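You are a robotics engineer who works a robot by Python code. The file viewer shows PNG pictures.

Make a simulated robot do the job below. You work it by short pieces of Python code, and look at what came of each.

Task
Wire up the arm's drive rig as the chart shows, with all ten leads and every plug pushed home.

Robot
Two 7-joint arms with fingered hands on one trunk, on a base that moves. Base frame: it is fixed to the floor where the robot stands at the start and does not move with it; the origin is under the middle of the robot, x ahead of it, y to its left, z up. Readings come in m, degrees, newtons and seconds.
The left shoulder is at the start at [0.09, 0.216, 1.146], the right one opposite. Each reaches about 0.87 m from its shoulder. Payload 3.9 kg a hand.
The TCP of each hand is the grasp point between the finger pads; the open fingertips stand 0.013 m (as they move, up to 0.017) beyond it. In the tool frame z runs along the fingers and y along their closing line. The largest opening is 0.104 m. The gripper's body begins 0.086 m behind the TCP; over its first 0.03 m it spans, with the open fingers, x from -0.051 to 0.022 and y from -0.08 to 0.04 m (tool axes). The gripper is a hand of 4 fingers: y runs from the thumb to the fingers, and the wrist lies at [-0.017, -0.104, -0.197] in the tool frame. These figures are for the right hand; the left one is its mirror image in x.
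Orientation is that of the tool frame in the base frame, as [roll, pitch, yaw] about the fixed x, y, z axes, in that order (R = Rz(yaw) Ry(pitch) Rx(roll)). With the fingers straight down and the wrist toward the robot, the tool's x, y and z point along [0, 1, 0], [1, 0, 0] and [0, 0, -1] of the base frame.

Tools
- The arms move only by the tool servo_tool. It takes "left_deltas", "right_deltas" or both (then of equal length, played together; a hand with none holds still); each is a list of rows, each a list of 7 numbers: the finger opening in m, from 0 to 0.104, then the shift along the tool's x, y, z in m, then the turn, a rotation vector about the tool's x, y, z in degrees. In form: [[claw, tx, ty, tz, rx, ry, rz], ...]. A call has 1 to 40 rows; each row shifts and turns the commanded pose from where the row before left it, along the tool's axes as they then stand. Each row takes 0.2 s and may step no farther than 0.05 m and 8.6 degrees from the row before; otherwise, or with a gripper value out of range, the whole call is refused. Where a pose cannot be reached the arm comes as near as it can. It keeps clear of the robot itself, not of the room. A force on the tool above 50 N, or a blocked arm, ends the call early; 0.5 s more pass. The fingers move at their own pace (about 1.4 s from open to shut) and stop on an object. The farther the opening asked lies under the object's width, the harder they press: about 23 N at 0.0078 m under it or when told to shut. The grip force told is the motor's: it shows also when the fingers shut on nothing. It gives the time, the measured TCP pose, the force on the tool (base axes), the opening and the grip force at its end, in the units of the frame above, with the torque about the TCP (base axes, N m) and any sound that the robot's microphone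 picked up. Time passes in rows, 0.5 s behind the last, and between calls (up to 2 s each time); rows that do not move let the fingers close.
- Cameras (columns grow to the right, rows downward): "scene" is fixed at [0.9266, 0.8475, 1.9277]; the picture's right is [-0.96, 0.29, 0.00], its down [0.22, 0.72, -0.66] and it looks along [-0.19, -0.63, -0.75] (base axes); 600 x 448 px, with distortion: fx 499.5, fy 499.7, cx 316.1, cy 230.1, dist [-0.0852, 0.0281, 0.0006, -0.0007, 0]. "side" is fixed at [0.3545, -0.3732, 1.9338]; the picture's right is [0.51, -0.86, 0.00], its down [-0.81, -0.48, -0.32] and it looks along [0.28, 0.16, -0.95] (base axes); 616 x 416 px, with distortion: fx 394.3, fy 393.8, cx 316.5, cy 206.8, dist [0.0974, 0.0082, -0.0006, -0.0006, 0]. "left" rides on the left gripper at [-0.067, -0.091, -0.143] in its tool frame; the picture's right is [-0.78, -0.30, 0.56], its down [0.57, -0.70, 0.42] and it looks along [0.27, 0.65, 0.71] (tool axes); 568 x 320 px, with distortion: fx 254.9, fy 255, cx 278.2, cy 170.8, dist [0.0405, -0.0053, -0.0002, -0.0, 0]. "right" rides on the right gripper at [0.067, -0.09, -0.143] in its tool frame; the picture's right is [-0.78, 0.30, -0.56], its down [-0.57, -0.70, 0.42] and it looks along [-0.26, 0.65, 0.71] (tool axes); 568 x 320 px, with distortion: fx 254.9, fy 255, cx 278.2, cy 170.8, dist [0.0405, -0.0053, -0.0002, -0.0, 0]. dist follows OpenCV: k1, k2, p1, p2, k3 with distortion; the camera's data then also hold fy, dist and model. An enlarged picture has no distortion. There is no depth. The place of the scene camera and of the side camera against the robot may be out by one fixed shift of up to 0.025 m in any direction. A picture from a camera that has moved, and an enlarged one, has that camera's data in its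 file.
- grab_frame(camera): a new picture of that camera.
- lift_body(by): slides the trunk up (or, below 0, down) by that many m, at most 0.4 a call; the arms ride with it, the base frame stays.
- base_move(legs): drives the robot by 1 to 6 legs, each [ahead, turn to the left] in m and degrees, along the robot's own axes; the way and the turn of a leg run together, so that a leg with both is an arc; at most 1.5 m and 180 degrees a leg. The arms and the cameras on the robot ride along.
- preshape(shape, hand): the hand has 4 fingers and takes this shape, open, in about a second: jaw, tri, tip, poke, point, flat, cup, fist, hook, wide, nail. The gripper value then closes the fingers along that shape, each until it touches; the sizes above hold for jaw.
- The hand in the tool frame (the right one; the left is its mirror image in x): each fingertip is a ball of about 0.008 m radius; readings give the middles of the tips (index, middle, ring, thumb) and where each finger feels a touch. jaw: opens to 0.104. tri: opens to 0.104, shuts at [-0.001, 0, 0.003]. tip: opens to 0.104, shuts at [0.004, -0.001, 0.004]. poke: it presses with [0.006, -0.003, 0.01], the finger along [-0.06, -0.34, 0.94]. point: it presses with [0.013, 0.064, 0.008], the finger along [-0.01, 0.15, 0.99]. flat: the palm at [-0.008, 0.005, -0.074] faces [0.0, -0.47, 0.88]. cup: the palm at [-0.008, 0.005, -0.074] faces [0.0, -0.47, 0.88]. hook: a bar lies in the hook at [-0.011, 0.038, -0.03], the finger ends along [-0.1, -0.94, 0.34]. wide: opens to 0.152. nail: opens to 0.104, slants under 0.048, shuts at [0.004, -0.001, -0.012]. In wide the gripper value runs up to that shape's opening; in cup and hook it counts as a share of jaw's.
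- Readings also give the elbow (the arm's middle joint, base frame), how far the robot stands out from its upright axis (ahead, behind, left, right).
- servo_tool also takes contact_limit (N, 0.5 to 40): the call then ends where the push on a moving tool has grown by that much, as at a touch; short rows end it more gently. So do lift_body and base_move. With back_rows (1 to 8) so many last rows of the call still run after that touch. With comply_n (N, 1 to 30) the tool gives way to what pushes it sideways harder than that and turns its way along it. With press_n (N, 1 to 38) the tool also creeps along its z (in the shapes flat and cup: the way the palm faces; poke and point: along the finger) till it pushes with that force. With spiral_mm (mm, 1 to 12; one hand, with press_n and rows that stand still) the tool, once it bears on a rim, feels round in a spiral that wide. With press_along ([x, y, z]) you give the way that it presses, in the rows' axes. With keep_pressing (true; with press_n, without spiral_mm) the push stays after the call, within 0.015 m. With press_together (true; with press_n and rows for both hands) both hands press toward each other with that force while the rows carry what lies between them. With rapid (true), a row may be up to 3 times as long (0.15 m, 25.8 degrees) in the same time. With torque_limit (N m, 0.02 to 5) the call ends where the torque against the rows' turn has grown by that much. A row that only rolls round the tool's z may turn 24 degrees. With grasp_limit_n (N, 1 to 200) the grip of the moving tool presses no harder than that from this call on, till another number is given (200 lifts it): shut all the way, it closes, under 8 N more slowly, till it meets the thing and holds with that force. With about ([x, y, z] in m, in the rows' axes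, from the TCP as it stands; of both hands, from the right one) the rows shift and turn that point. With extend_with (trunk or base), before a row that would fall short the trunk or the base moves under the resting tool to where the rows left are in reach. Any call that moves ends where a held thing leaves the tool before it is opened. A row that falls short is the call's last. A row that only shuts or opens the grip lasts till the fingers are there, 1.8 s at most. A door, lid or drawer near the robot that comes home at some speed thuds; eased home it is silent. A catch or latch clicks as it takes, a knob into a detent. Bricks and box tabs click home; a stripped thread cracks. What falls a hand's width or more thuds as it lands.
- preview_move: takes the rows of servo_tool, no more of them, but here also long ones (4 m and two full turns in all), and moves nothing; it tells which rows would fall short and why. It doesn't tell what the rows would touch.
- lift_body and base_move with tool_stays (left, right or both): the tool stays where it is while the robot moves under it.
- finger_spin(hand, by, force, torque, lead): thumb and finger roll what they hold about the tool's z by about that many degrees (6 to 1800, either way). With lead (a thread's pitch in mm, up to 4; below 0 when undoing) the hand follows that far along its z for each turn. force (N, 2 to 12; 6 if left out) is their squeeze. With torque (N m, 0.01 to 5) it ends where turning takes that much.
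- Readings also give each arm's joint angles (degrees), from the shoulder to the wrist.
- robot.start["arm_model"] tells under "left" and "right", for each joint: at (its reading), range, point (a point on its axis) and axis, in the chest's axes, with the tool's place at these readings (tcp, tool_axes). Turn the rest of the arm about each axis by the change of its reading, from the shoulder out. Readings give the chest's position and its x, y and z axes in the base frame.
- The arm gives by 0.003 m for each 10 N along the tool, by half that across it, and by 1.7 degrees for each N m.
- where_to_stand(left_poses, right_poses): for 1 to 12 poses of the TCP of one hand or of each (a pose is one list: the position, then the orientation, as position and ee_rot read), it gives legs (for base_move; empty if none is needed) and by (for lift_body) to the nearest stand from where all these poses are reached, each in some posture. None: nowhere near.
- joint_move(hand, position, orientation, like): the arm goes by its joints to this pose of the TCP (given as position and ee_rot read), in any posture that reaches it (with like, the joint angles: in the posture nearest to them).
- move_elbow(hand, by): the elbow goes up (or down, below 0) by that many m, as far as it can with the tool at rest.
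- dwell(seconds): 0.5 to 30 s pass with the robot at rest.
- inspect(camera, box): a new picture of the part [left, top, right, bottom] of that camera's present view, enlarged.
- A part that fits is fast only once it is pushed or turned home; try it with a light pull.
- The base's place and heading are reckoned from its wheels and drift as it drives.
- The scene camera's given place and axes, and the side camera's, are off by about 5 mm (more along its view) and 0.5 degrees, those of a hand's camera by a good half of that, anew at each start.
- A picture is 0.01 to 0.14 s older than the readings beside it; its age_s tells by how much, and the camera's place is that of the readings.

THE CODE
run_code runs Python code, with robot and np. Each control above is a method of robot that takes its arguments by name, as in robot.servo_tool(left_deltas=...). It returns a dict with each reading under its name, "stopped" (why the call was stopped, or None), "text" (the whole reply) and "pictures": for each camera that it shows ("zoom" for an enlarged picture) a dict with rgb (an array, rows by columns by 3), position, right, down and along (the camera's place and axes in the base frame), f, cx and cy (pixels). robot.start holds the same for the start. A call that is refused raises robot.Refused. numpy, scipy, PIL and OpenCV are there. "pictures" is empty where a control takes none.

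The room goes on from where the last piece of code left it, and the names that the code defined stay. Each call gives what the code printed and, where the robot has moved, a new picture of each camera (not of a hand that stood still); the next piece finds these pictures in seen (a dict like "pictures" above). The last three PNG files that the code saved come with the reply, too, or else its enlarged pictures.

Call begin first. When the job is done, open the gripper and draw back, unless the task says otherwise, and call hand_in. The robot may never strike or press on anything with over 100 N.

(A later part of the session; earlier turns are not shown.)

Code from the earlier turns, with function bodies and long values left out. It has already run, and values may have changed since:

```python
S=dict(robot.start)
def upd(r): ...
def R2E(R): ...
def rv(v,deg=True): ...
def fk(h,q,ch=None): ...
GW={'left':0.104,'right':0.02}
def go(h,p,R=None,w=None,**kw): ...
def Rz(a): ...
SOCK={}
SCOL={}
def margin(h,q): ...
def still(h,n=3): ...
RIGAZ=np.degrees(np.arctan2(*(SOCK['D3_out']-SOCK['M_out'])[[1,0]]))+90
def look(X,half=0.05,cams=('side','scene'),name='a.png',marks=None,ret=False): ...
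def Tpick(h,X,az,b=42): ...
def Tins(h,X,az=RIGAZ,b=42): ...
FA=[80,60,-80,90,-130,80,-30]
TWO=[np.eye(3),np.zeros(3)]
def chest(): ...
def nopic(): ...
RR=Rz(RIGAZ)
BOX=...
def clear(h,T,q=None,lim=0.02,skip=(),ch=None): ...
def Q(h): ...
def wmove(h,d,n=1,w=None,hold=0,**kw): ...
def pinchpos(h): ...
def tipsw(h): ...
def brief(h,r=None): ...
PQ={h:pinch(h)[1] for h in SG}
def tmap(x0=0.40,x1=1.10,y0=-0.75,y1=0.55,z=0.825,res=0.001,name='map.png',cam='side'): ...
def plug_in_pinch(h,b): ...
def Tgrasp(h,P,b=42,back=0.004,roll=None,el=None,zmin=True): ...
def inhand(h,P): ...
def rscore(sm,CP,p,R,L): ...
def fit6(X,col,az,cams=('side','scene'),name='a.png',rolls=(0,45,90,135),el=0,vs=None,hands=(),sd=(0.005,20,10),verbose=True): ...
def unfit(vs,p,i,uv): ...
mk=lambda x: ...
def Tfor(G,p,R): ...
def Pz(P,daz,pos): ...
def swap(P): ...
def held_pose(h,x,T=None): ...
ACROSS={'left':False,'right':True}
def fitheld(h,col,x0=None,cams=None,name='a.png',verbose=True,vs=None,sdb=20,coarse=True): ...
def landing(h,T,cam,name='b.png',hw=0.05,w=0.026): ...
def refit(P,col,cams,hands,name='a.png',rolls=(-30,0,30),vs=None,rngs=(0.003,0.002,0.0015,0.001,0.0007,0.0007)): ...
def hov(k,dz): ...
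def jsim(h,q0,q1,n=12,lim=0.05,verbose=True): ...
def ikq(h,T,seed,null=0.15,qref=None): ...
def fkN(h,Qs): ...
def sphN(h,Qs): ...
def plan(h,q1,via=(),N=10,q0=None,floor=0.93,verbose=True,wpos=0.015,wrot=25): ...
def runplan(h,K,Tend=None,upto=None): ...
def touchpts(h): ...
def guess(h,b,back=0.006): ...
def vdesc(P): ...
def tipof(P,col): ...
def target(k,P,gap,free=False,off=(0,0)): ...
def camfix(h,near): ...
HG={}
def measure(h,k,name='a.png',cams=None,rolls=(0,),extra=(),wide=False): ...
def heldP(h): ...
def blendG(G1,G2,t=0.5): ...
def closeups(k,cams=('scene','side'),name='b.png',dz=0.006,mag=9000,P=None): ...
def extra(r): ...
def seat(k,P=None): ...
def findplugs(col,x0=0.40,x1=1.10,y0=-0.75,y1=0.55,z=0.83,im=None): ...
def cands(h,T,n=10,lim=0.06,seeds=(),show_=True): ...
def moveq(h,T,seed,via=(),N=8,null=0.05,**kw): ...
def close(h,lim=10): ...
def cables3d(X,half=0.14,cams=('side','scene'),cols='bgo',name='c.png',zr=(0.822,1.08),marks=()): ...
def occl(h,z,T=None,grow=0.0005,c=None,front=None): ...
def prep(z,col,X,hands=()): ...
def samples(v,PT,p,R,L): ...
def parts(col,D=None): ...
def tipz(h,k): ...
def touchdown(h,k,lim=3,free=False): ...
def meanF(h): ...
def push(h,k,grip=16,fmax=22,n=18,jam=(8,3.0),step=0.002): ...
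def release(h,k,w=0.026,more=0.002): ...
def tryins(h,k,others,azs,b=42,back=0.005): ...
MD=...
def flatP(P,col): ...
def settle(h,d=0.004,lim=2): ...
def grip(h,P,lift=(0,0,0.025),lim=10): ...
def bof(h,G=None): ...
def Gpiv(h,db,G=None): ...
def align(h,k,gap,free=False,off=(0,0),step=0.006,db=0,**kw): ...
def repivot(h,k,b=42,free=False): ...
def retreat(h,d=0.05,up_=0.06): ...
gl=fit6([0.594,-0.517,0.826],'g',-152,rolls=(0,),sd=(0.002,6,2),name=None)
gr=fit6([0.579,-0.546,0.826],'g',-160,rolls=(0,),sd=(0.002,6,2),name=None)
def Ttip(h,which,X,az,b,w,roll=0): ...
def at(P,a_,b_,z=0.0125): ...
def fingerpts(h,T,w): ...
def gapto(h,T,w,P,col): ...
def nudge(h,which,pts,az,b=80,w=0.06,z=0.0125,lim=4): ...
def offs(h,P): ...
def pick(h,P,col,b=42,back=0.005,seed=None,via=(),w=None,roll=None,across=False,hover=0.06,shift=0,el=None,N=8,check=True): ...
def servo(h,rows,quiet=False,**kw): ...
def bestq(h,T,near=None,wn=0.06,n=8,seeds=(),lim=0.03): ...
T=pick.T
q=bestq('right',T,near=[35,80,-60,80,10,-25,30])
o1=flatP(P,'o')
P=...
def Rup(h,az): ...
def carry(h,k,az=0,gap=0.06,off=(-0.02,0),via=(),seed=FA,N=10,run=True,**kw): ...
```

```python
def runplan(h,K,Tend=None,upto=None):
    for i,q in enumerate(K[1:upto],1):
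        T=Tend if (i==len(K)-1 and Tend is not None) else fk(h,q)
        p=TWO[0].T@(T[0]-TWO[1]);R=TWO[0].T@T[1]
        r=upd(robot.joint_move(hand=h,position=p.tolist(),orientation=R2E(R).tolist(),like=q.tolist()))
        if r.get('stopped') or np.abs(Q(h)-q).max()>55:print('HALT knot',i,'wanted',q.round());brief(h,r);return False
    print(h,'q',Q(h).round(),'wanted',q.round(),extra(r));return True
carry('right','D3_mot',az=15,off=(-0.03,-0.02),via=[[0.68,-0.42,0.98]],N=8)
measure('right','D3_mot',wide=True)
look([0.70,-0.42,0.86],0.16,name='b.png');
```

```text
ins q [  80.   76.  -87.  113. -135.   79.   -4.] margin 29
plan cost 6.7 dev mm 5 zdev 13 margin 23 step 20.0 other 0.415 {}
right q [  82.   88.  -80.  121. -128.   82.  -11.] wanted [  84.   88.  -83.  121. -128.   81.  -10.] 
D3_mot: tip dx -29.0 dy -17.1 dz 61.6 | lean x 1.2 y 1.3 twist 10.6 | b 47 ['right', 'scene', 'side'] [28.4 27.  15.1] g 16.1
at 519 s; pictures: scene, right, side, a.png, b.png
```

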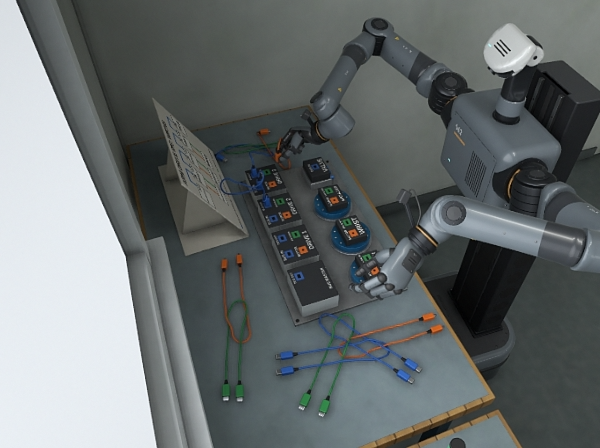

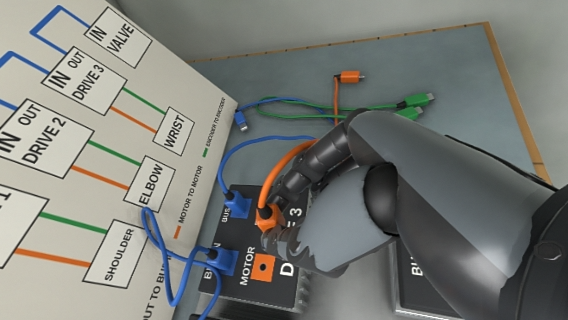

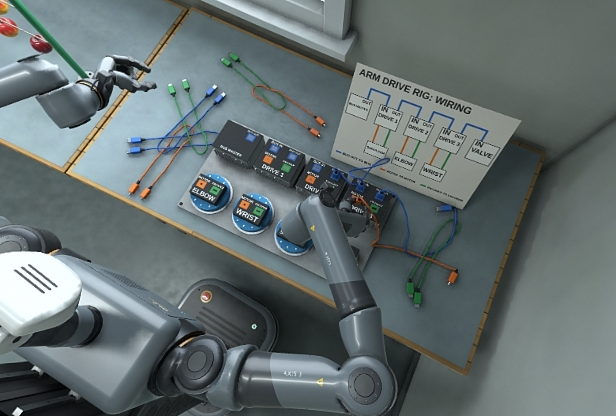

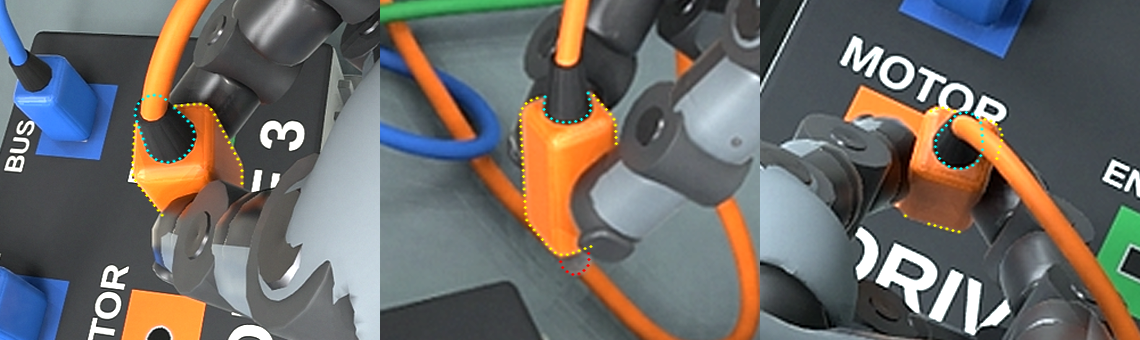

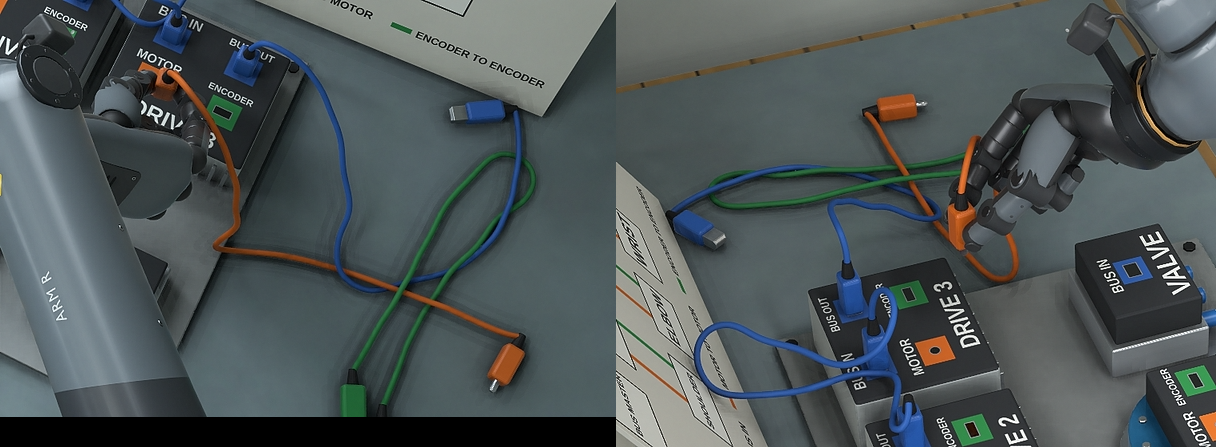

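```python
def errs(h,k,P=None):
    P=P or heldP(h);t=RR.T@(tipof(P,SCOL[k])-SOCK[k])*1000;n=P[1][:,0];w=P[1][:,1]
    return t,float(np.degrees(np.arccos(-n[2]))),float((np.degrees(np.arctan2(w[1],w[0]))-RIGAZ)%180-90)
def approach(h,k,free=False,db=0,gap=0.006,first=0.02,it=4,tol=0.9,extra_=()):
    if first:
        align(h,k,first,free,step=0.008,db=db,contact_limit=3.5);measure(h,k,name=None,extra=extra_)
    align(h,k,gap,free,step=0.004,db=db,contact_limit=3.5)
    for i in range(it):
        P=measure(h,k,extra=extra_);t,lean,tw=errs(h,k,P)
        rot=lean>4+db or(abs(tw)>4.5 and not free)
        if np.linalg.norm(t[:2])<tol and not rot:return True
        if rot:align(h,k,gap,free,step=0.003,db=db)
        else:
            d=-(RR@np.r_[t[:2],0])/1000;wmove(h,d*0.85+[0,0,max(0,gap-t[2]/1000-0.001)],n=2,hold=1)
    return False
print(approach('right','D3_mot'))
touchdown('right','D3_mot')
closeups('D3_mot',('scene','side','right'))
```

```text
no camfix right
D3_mot: tip dx -1.7 dy -2.4 dz 18.4 | lean x 1.7 y -7.7 twist 5.0 | b 45 ['right', 'scene', 'side'] [24.3 27.8  4.4] g 16.3
no camfix right
D3_mot: tip dx 0.8 dy 0.1 dz 6.5 | lean x 0.6 y -0.7 twist 3.3 | b 44 ['right', 'scene', 'side'] [21.9 17.   8.1] g 16.2
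True
touch: tip z -3.1 [1.3, -0.9, 1.0] stopped
at 526 s; pictures: scene, right, side, a.png, b.png
```

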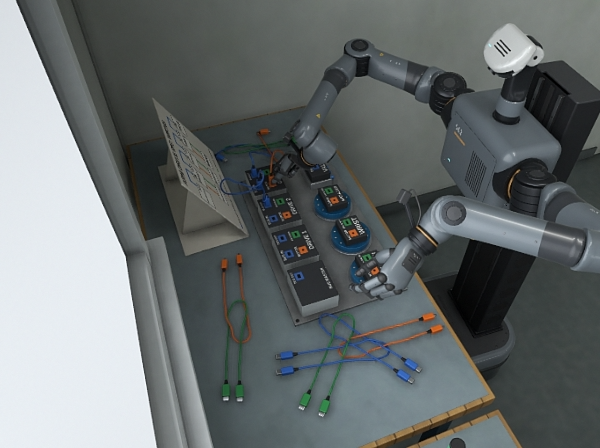

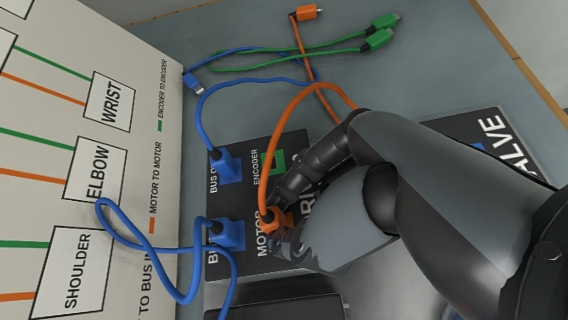

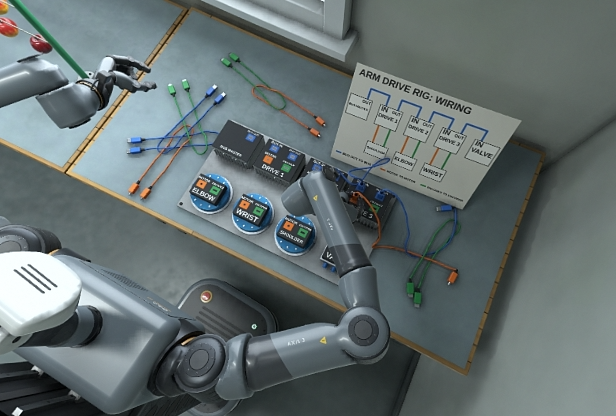

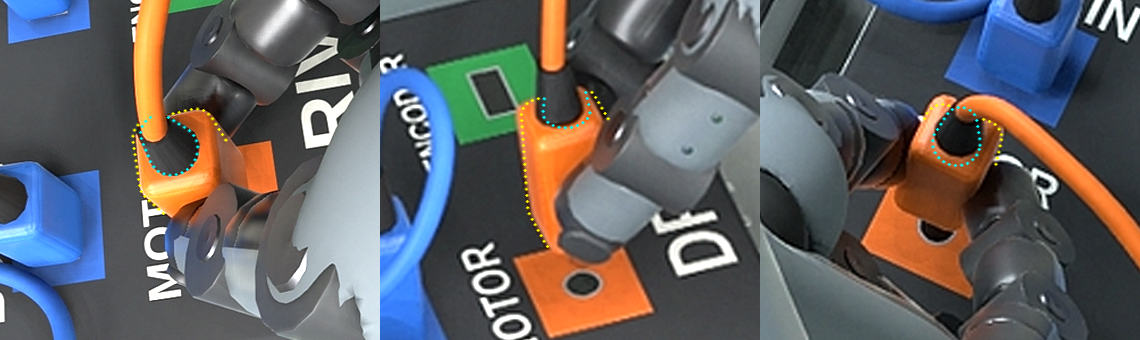

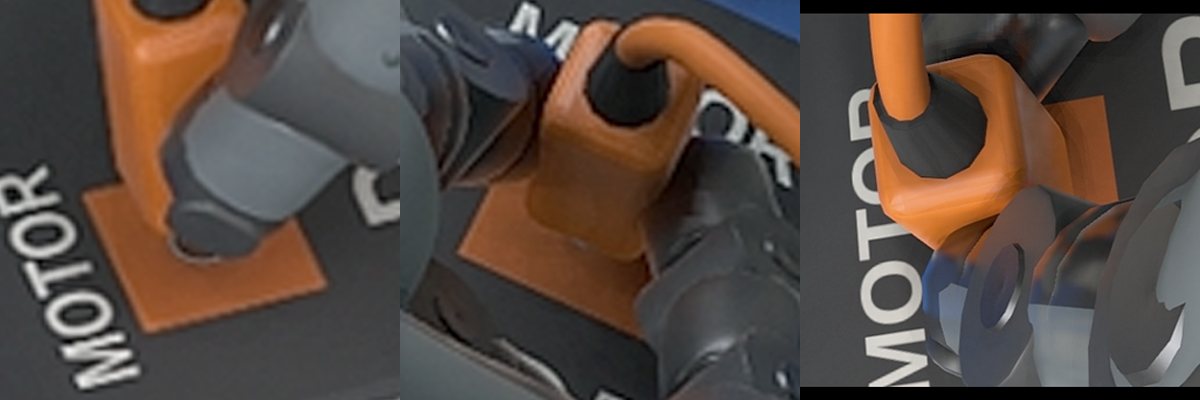

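```python
def push(h,k,grip=16,fmax=22,n=18,jam=(8,2.5),step=0.002):
    log=[];snap=False;servo(h,[[0,0,0,0,0,0,0]]*2,quiet=True,grasp_limit_n=grip)
    for i in range(n):
        F=meanF(h) if i else np.zeros(3);lat=np.where(np.abs(F[:2])>2,np.clip(F[:2]*0.00012,-0.0005,0.0005),0)
        r=wmove(h,[lat[0],lat[1],-step],n=2,hold=3);F=meanF(h);d=-tipz(h,k);log.append('%.1fmm/%.1fN'%(d,F[2]))
        if 'heard' in r['text']:log.append(extra(r));snap=True;break
        if r.get('stopped') or F[2]>fmax or (F[2]>jam[0] and d<jam[1]) or d>MD[SCOL[k]][4]*1000+5:log.append('HALT');break
    t=S.get(h+'_touch') or [None]*4
    print('push',' '.join(log),'F',F,'g',S[h+'_grasp_force'],'knuckle' if (t[1] or t[2]) else '');return snap
if push('right','D3_mot'):release('right','D3_mot',w=0.023)
closeups('D3_mot',('scene','side','right'))
```

```text
right p=[0.7174, -0.2639, 0.8963] F=[0.2, -2.4, 9.2] w=0.0079 g=16.1 q=[77, 70, -80, 105, -127, 89, 3] | right_touch: [[0.0046, 0.006, 0.0038], -, -, [0.0001, -0.0078, 0.0027]] | heard: snap
push 3.4mm/3.5N 3.8mm/4.5N 5.3mm/6.6N 6.8mm/8.2N 6.7mm/11.3N 9.6mm/8.9N heard: snap F [ 0.33 -2.21  8.86] g 16.1 
home F [-0.85 -2.13 11.33] depth 11.6
at 536 s; pictures: scene, right, side, b.png
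```

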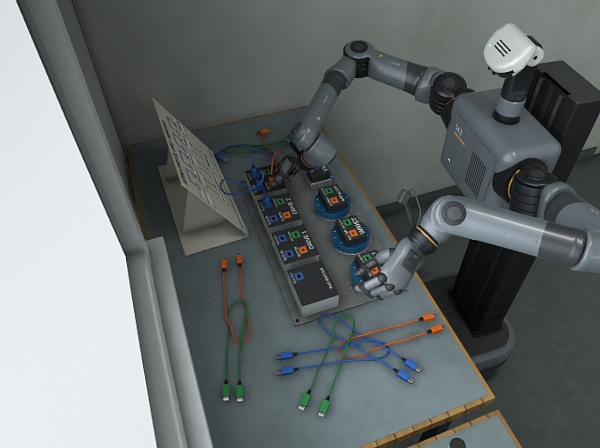

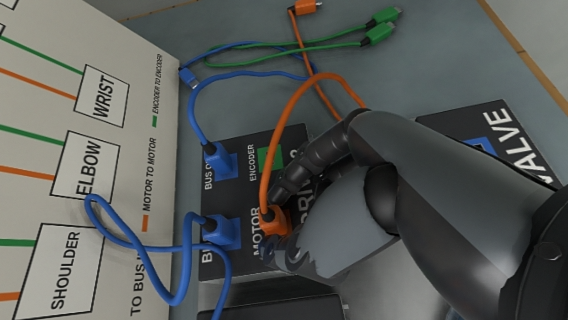

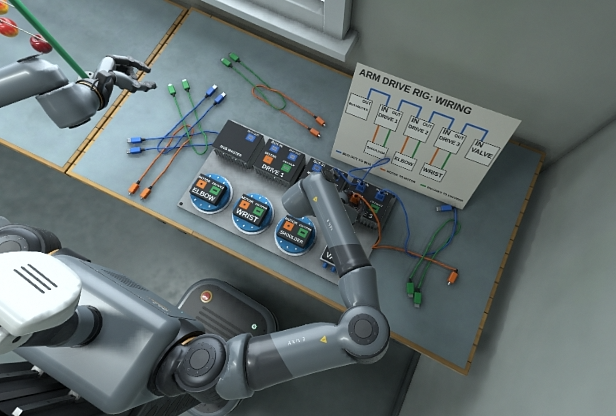

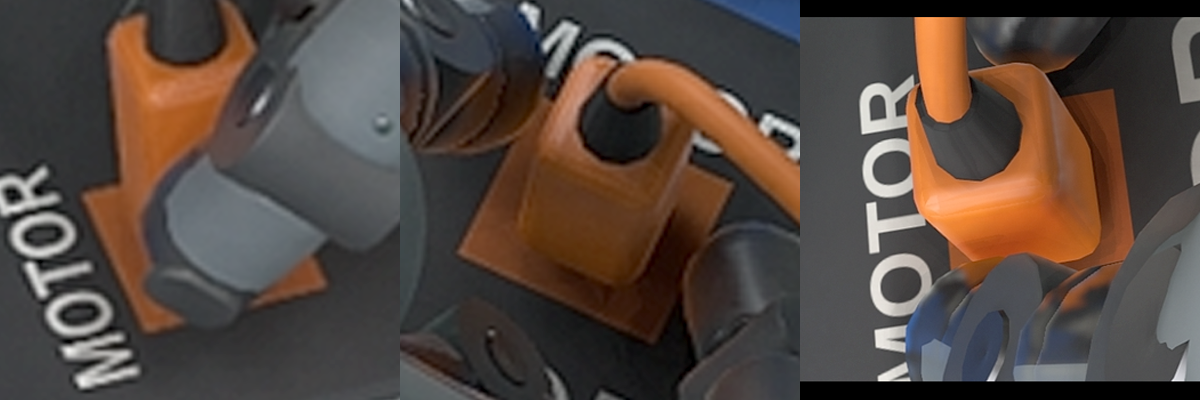

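```python
r=wmove('right',RR@np.array([-0.045,0.005,0.025]),n=10,contact_limit=3);r=wmove('right',[-0.03,0.0,0.06],n=8,contact_limit=3)
look([0.68,-0.33,0.90],0.1,name='b.png')
TPARK={'right':Tpick('right',[0.46,-0.52,1.04],-60,60)}
q=bestq('right',TPARK['right'],near=[10,110,-40,120,0,-20,40]);print(q)
moveq('right',TPARK['right'],q,via=[[0.58,-0.36,1.06]]);QPARK={'right':Q('right')}
tmap(0.44,0.94,-0.76,-0.22,res=0.0007);look([0.70,-0.48,0.83],0.09,cams=('scene','right'),name='a.png');
```

```text
[-16.5668  39.3204  58.6585 144.      61.3279 -94.3977 -25.2002]
plan cost 76.2 dev mm 52 zdev 48 margin 0 step 50.0 other 0.365 {}
right q [-55.  54.  71. 144.  75. -62. -14.] wanted [-25.  43.  60. 144.  65. -87. -22.]
at 553 s; pictures: scene, right, side, b.png, map.png, a.png
```

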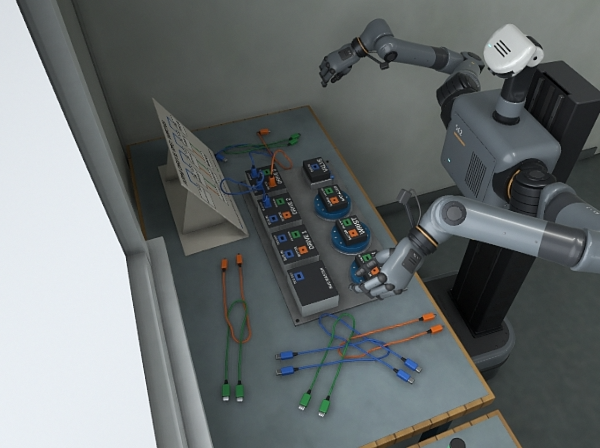

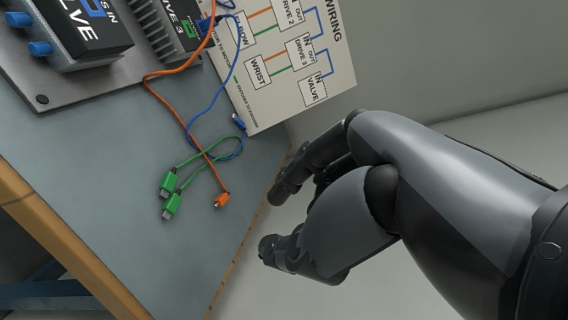

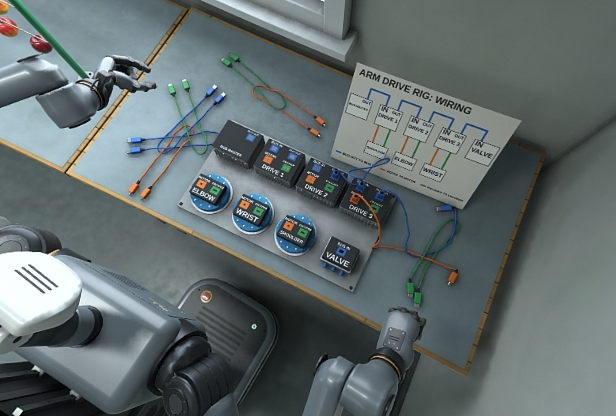

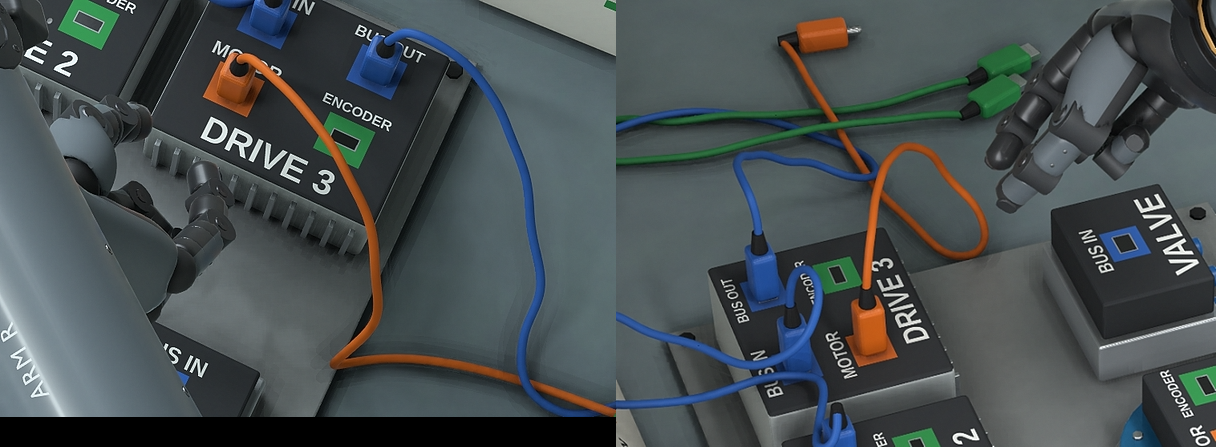

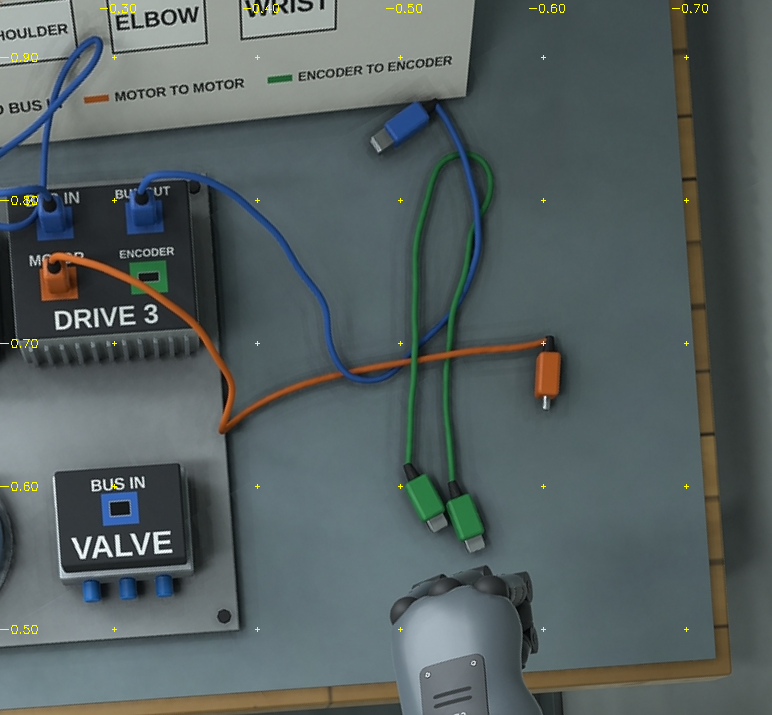

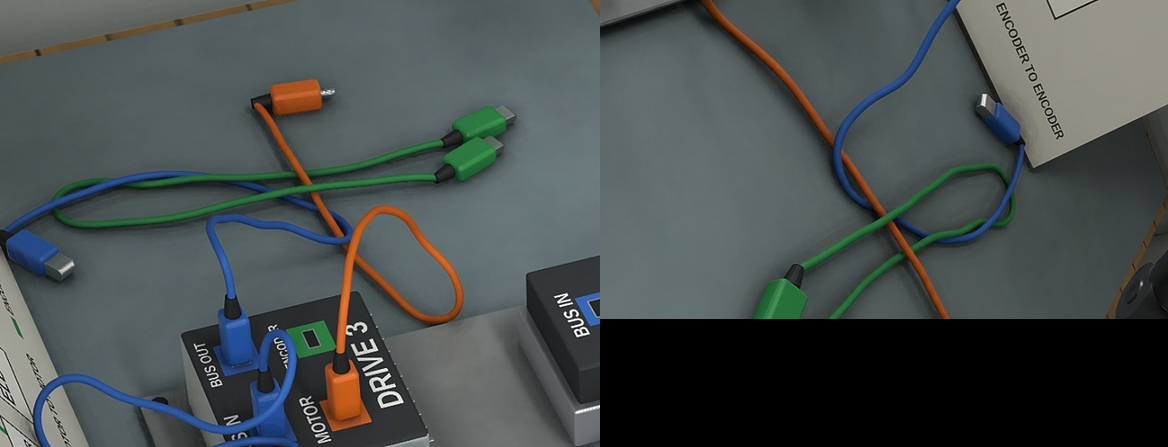

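```python
gr=flatP(gr,'g');gl=flatP(gl,'g')
p1=at(gr,0.022,-0.0215);p2=at(gr,0.008,-0.010);p3=at(gr,-0.002,0.028);print(p1,p2,p3)
nudge('right',1,[p1,p2,p3],-120,b=90,w=0.05,z=0.012)
go('right',*Tpick('right',[0.50,-0.60,0.95],-100,85),w=0.026,quiet=True)
gl=fit6(gl[0],'g',-156,rolls=(0,),sd=(0.004,10,2),name=None,cams=('side','scene','right'),hands=('right',))
gr=fit6([0.575,-0.575,0.826],'g',-110,rolls=(0,),sd=(0.007,20,2),name=None,cams=('side','scene','right'),hands=('right',))
T=Tgrasp('right',flatP(gl,'g'),b=95,back=0.0,roll=-2);landing('right',T,'side','c.png',w=0.026,hw=0.07)
```

```text
[ 0.5491 -0.5332  0.8325] [ 0.5662 -0.5389  0.8325] [ 0.5892 -0.5707  0.8325]
sim margin 2 err 0.0 q [-10  65   6 103  35 -69  57] {}
g p=[ 0.5909 -0.5174  0.8252] az=-152.3 el=-0.9 roll=0.5 ['side', 'scene', 'right'] [52.5 46.4 12.8] coarse 2962 alts [(112, 0)]
g p=[ 0.6078 -0.5662  0.826 ] az=-75.9 el=1.0 roll=4.8 ['side', 'scene', 'right'] [57.5 41.3 -3.6] coarse 2691 alts [(95, 5)]
at 566 s; pictures: scene, right, side, c.png
```

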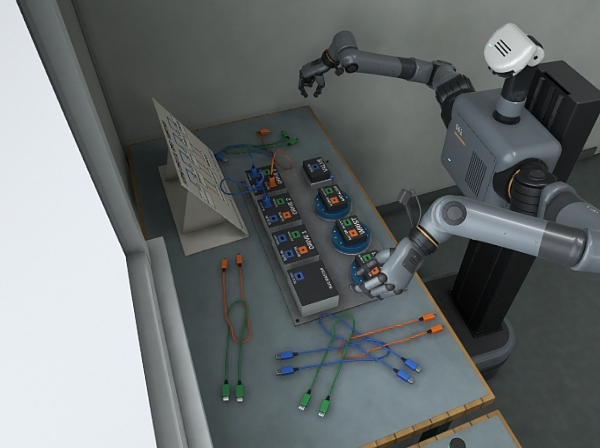

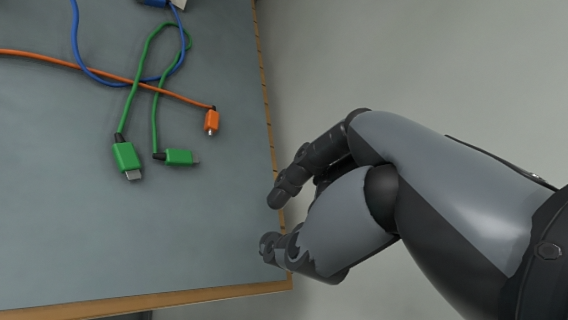

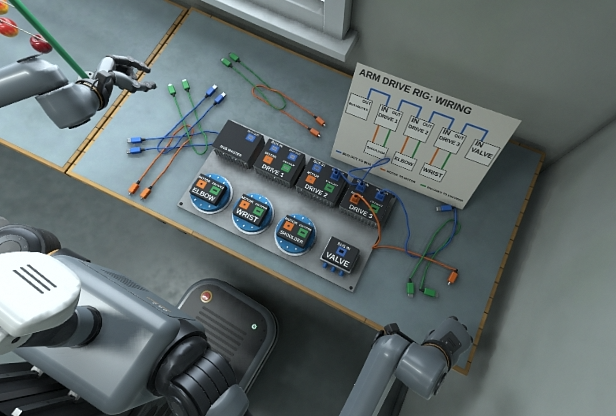

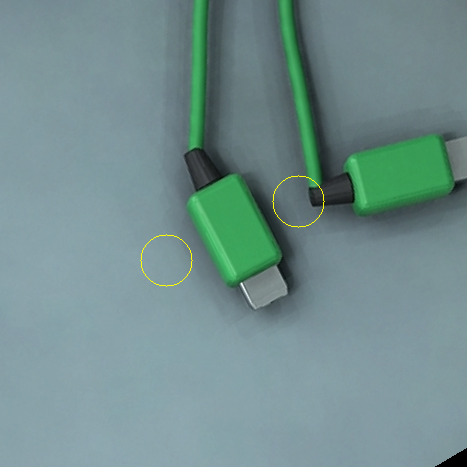

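```python
gl=flatP(gl,'g');gr=flatP(gr,'g');ACROSS['right']=False
for b_ in(55,62,70):
    T=Tgrasp('right',gl,b=b_,back=0.0,roll=-2);print(b_,T[0]+T[1]@[0.069,-0.096,-0.15]);cands('right',T,n=8,seeds=[FA],lim=0.03)
    print('ins',clear('right',Tins('right',hov('D3_enc',0.024),RIGAZ,b_),None,0.02))
nopic()
```

```text
55 [ 0.6977 -0.3774  0.9064]
[  82   76 -105   79 -117   96  -93] 19 elbow [ 0.37 -0.45  1.18] [('table', 'iPIP', 29), ('drives', 'cam', 11)]
[  87   75 -112   79 -113   94  -92] 21 elbow [ 0.38 -0.44  1.19] [('table', 'iPIP', 29), ('drives', 'cam', 11)]
[  27    6   22   78  -59 -101   35] 14 elbow [ 0.35 -0.25  0.88] [('table', 'fore', 0), ('plate', 'fore', -3), ('drives', 'cam', 11), ('V', 'fore2', -14)]
[ 109    5  143   89    3   38 -128] 4 elbow [ 0.48 -0.15  1.2 ] [('table', 'iPIP', 29), ('drives', 'cam', 11)]
ins [('drives', 'rPIP', 10), ('p:D3_mot', 'tIP', 16)]
62 [ 0.6889 -0.3827  0.9252]
[  78   82  -98   84 -118   93  -91] 22 elbow [ 0.35 -0.47  1.18] [('drives', 'cam', 30)]
[  68   83  -84   85 -123   97  -93] 18 elbow [ 0.34 -0.47  1.16] [('drives', 'cam', 30)]
[  24   10   18   84  -49 -103   39] 12 elbow [ 0.33 -0.27  0.87] [('table', 'fore', 2), ('plate', 'fore', 6), ('drives', 'cam', 30), ('V', 'fore2', -4)]
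[  45   81  -66  103   50 -106  102] 9 elbow [ 0.31 -0.49  1.11] [('drives', 'cam', 30)]
ins [('drives', 'rPIP', 4), ('p:D3_mot', 'tIP', 16)]
70 [ 0.6765 -0.39    0.9451]
[  72   88  -89   89 -119   89  -87] 26 elbow [ 0.32 -0.48  1.18] []
[  66   88  -82   90 -121   91  -88] 24 elbow [ 0.32 -0.48  1.17] []
[ 39 -11  49  88 -71 -83  29] 12 elbow [ 0.38 -0.17  0.91] [('table', 'fore', 30), ('plate', 'fore', 25), ('SH', 'fore', -1), ('V', 'fore', 9)]
[  27   80  -44  106   43 -105  101] 10 elbow [ 0.28 -0.5   1.08] []
ins [('drives', 'rPIP', 0), ('V', 'palm', 13), ('p:D3_mot', 'tIP', 16)]
at 566 s; pictures: none, as the robot has not moved
```

```python
if pick('right',gl,'g',b=57,back=0.0,w=0.026,seed=[82,76,-105,79,-117,96,-93],via=[[0.55,-0.55,1.0]],hover=0.09,shift=-0.001,roll=-2,N=12) is not None:
    P=refit(gl,'g',('scene','right','side'),('right',),rolls=(0,));print(offs('right',P),S.get('right_touch'))
```

```text
plan cost 56.2 dev mm 12 zdev 48 margin 9 step 40.0 other 0.488 {}
right q [  89.   85. -100.   86. -118.  104. -100.] wanted [  90.   85. -102.   86. -117.  103. -100.] 
at [ 1.6 -1.2  0.2] tips z [0.8298 0.8312]
tips z [0.8306 0.8321]
plug centre from pinch: ahead 0.3 left 1.6 up -5.5
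g p=[ 0.5896 -0.5164  0.8256] az=-151.6 el=-0.4 roll=-1.5 ['scene', 'right', 'side'] [ 8.1 32.2 -1.7] alts [(39, -1)]
plug centre from pinch: ahead 0.9 left 0.3 up -6.0 [None, None, None, [0.0045, -0.0247, 0.013]]
at 587 s; pictures: scene, right, side, a.png
```

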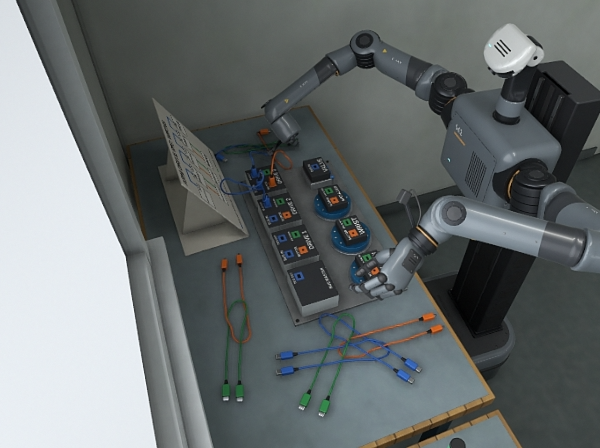

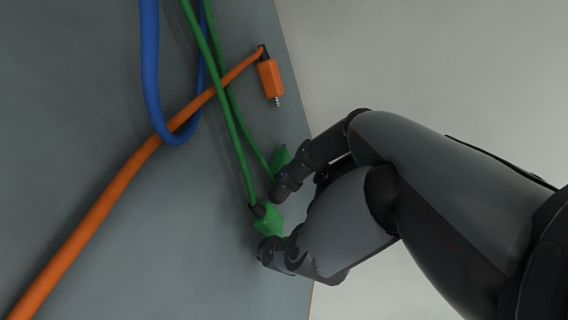

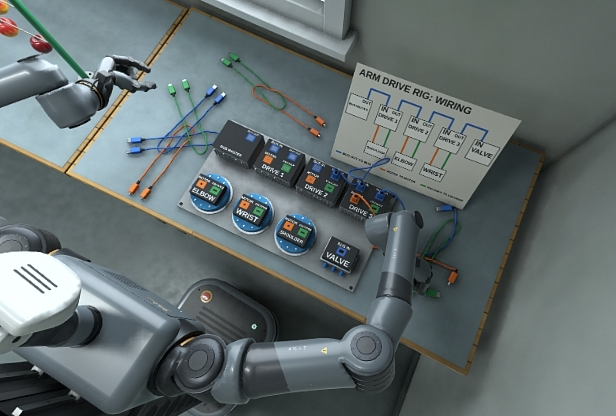

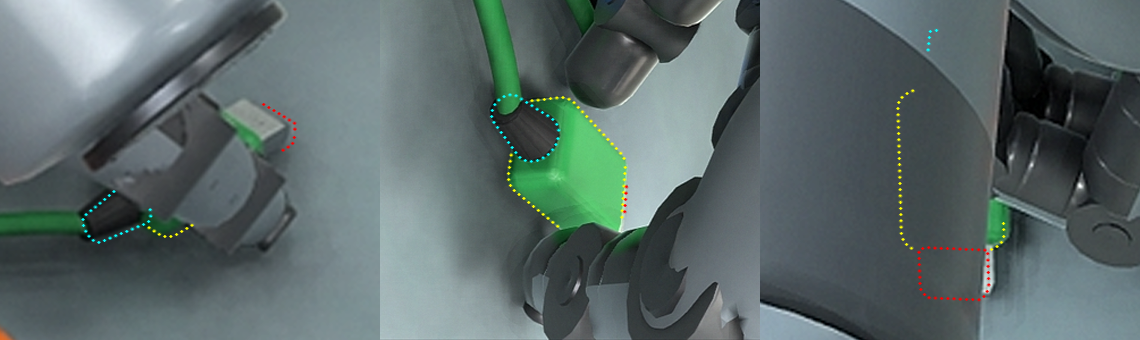

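```python
wmove('right',[0,0,-0.0015],n=1,hold=2);print(meanF('right'),tipsw('right')[:,2])
ok=grip('right',P,lift=(0,0,0.012),lim=12)
P2=refit(heldP('right') if ok else P,'g',('scene','right'),('right',),rolls=(-25,0,25));print(offs('right',P2))
```

```text
[-0.4   0.11  2.21] [0.8303 0.8316]
right p=[0.5938, -0.5147, 0.8361] F=[1.2, -1.2, 1.8] w=0.0134 g=12.1 q=[80, 79, -101, 81, -118, 96, -93] | right_touch: [[0.0082, 0.0114, 0.0061], -, -, [0.0008, -0.0063, 0.0026]]
contact span 18.9 (array([0.006 , 0.0094, 0.0043]), array([ 0.002 , -0.009 ,  0.0031]))
g p=[ 0.5901 -0.5173  0.8381] az=-150.4 el=-1.1 roll=-2.4 ['scene', 'right'] [13.4 30.2] alts [(43, -2), (43, -2), (43, -2)]
plug centre from pinch: ahead 0.7 left 0.4 up -3.4
at 591 s; pictures: scene, right, side, a.png
```

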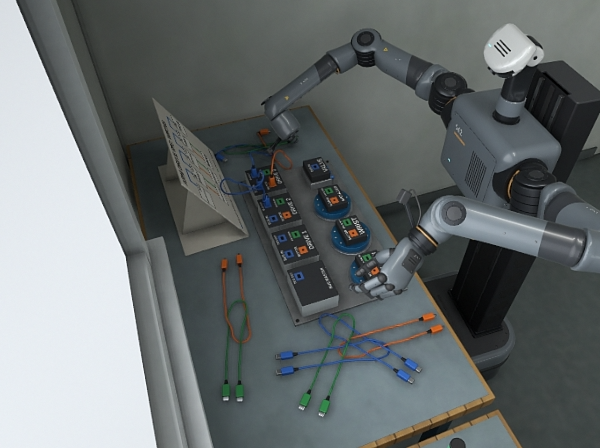

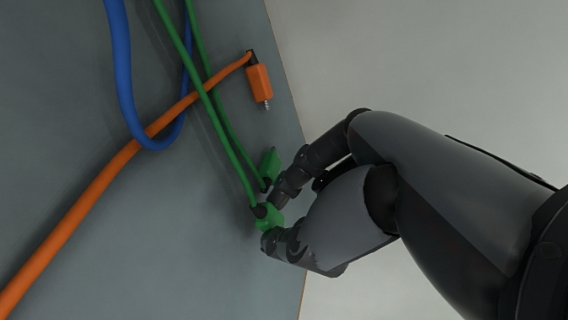

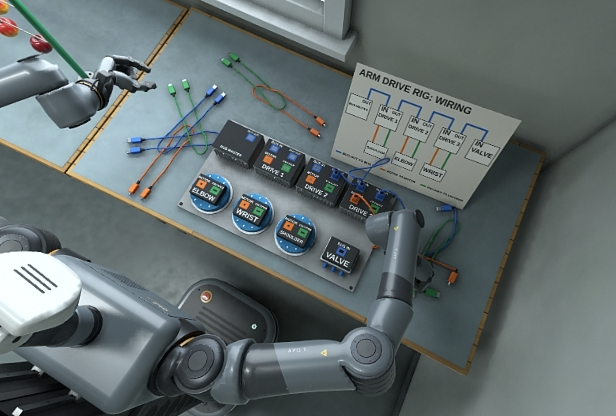

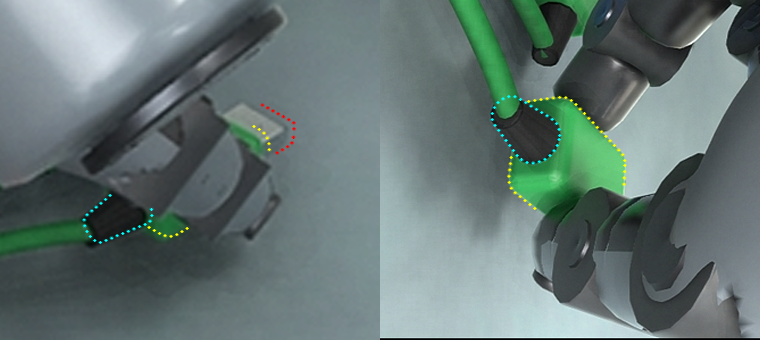

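```python
HG['right']=inhand('right',P2)
tmap(0.42,1.05,-0.75,0.55,name='map.png');
look([0.66,-0.42,0.88],0.25,cams=('scene',),name='a.png');nopic()
print(BOX.keys() if hasattr(BOX,'keys') else BOX)
```

```text
dict_keys(['table', 'plate', 'drives', 'wall', 'back', 'sill', 'EL', 'WR', 'SH', 'V', 'chart', 'chartfoot', 'pole'])
at 591 s; pictures: map.png, a.png
```

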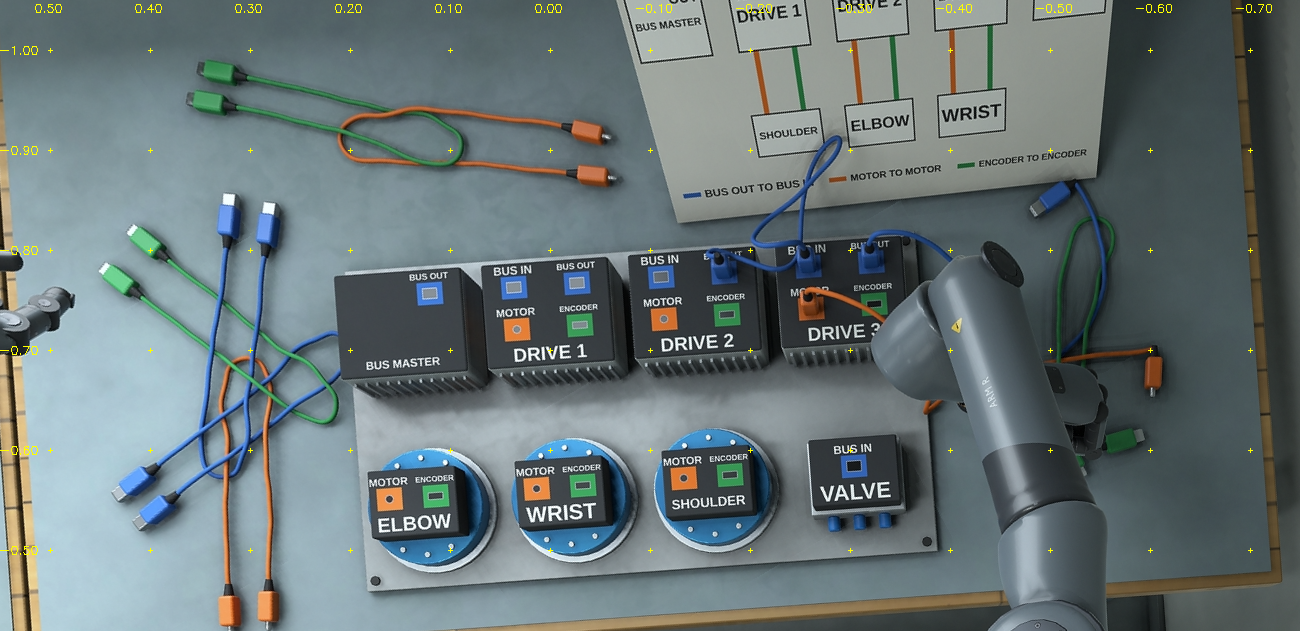

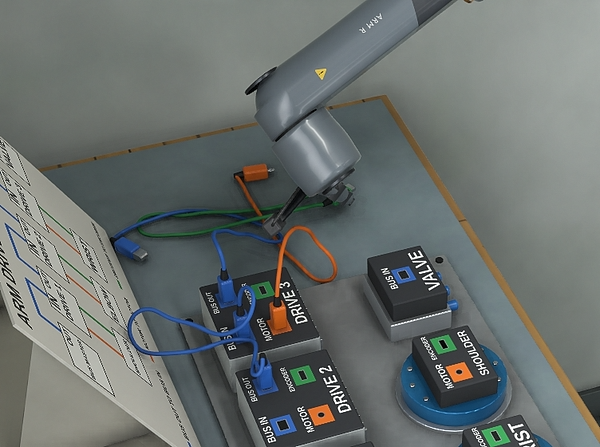

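```python
h='right'
servo(h,[[0,0,0,0,0,0,0]]*2,quiet=True,grasp_limit_n=16)
r=wmove(h,[-0.005,-0.005,0.09],n=15,contact_limit=4);brief(h,r)
print(touchpts(h))
look([0.66,-0.50,0.88],0.16,cams=('scene','side'),name='a.png');nopic()
```

```text
right p=[0.5898, -0.5202, 0.9355] F=[0.8, 0.2, -0.6] w=0.016 g=7.2 q=[89, 87, -98, 87, -118, 105, -101] | right_touch: [[0.0061, 0.0082, 0.0044], -, -, [0.0009, -0.0083, 0.0021]]
(array([0.0061, 0.0082, 0.0044]), array([ 0.0009, -0.0083,  0.0021]))
at 595 s; pictures: scene, right, side, a.png
```

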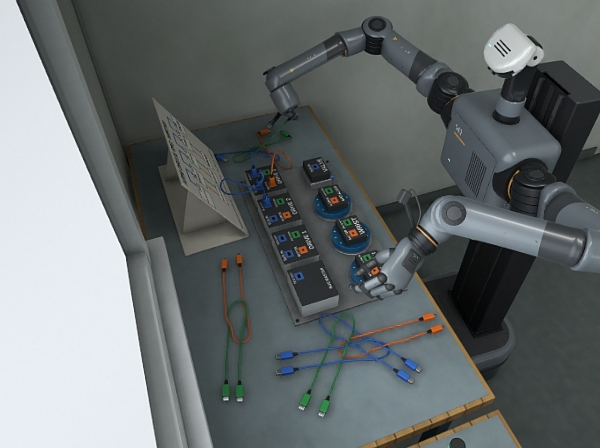

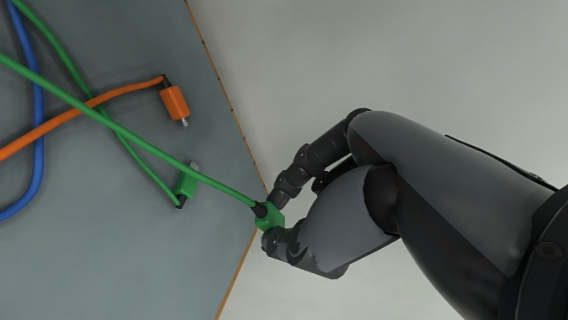

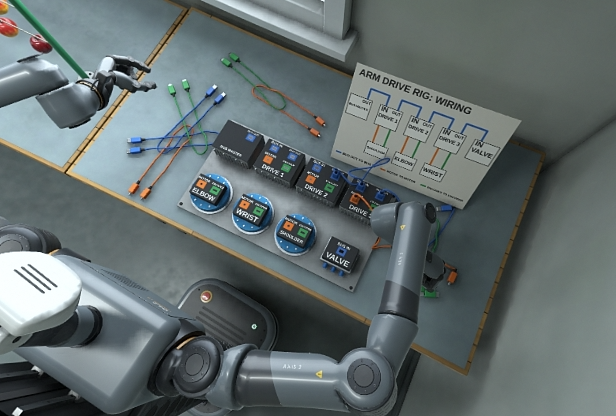

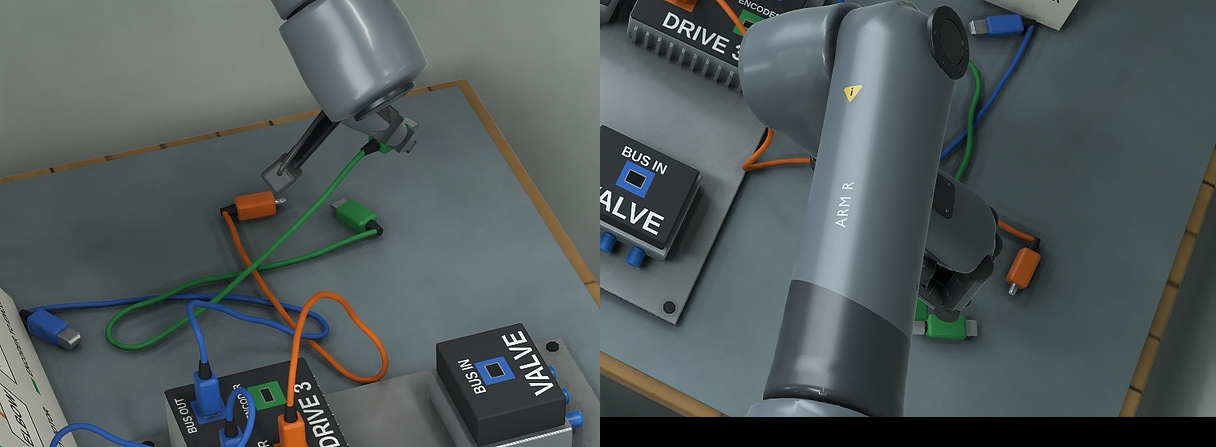

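```python
print(bof(h),pinchpos(h))
carry(h,'D3_enc',az=0,gap=0.09,off=(0.0,-0.02),via=[(0.64,-0.47,1.02)],N=8,run=False)
print(carry.K.round())
```

```text
56.12896825030518 [ 0.5867 -0.5219  0.9306]
ins q [  74.   81.  -84.  114. -144.   79.    4.] margin 20
plan cost 1.8 dev mm 7 zdev 5 margin 10 step 14.0 other 0.449 {}
[[  89.   87.  -98.   87. -118.  105. -101.]
 [  90.   91.  -93.   90. -116.  104.  -92.]
 [  91.   94.  -89.   94. -114.  102.  -83.]
 [  91.   97.  -85.   97. -113.  100.  -72.]
 [  90.   98.  -83.  101. -114.   97.  -61.]
 [  88.   97.  -81.  106. -116.   93.  -49.]
 [  86.   96.  -80.  110. -120.   88.  -36.]
 [  83.   93.  -79.  113. -126.   84.  -22.]
 [  81.   91.  -78.  116. -133.   80.   -8.]]
at 595 s; pictures: none, as the robot has not moved
```

```python
runplan(h,carry.K,carry.T);still(h)
print(touchpts(h),S['right_ft_force'])
look([0.70,-0.40,0.92],0.18,cams=('scene','side'),name='b.png')
P=measure(h,'D3_enc',wide=True);nopic()
```

```text
right q [  79.   91.  -76.  116. -133.   80.   -8.] wanted [  81.   91.  -78.  116. -133.   80.   -8.] 
(array([0.0061, 0.0091, 0.0039]), array([ 0.0008, -0.0078,  0.0022])) [-0.2, 1.0, 0.3]
no camfix right
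D3_enc: tip dx 0.3 dy -23.6 dz 90.1 | lean x -2.2 y -3.4 twist -1.0 | b 59 ['right', 'scene', 'side'] [ 2.6 27.1 25.3] g 6.4
at 603 s; pictures: scene, right, side, b.png, a.png
```

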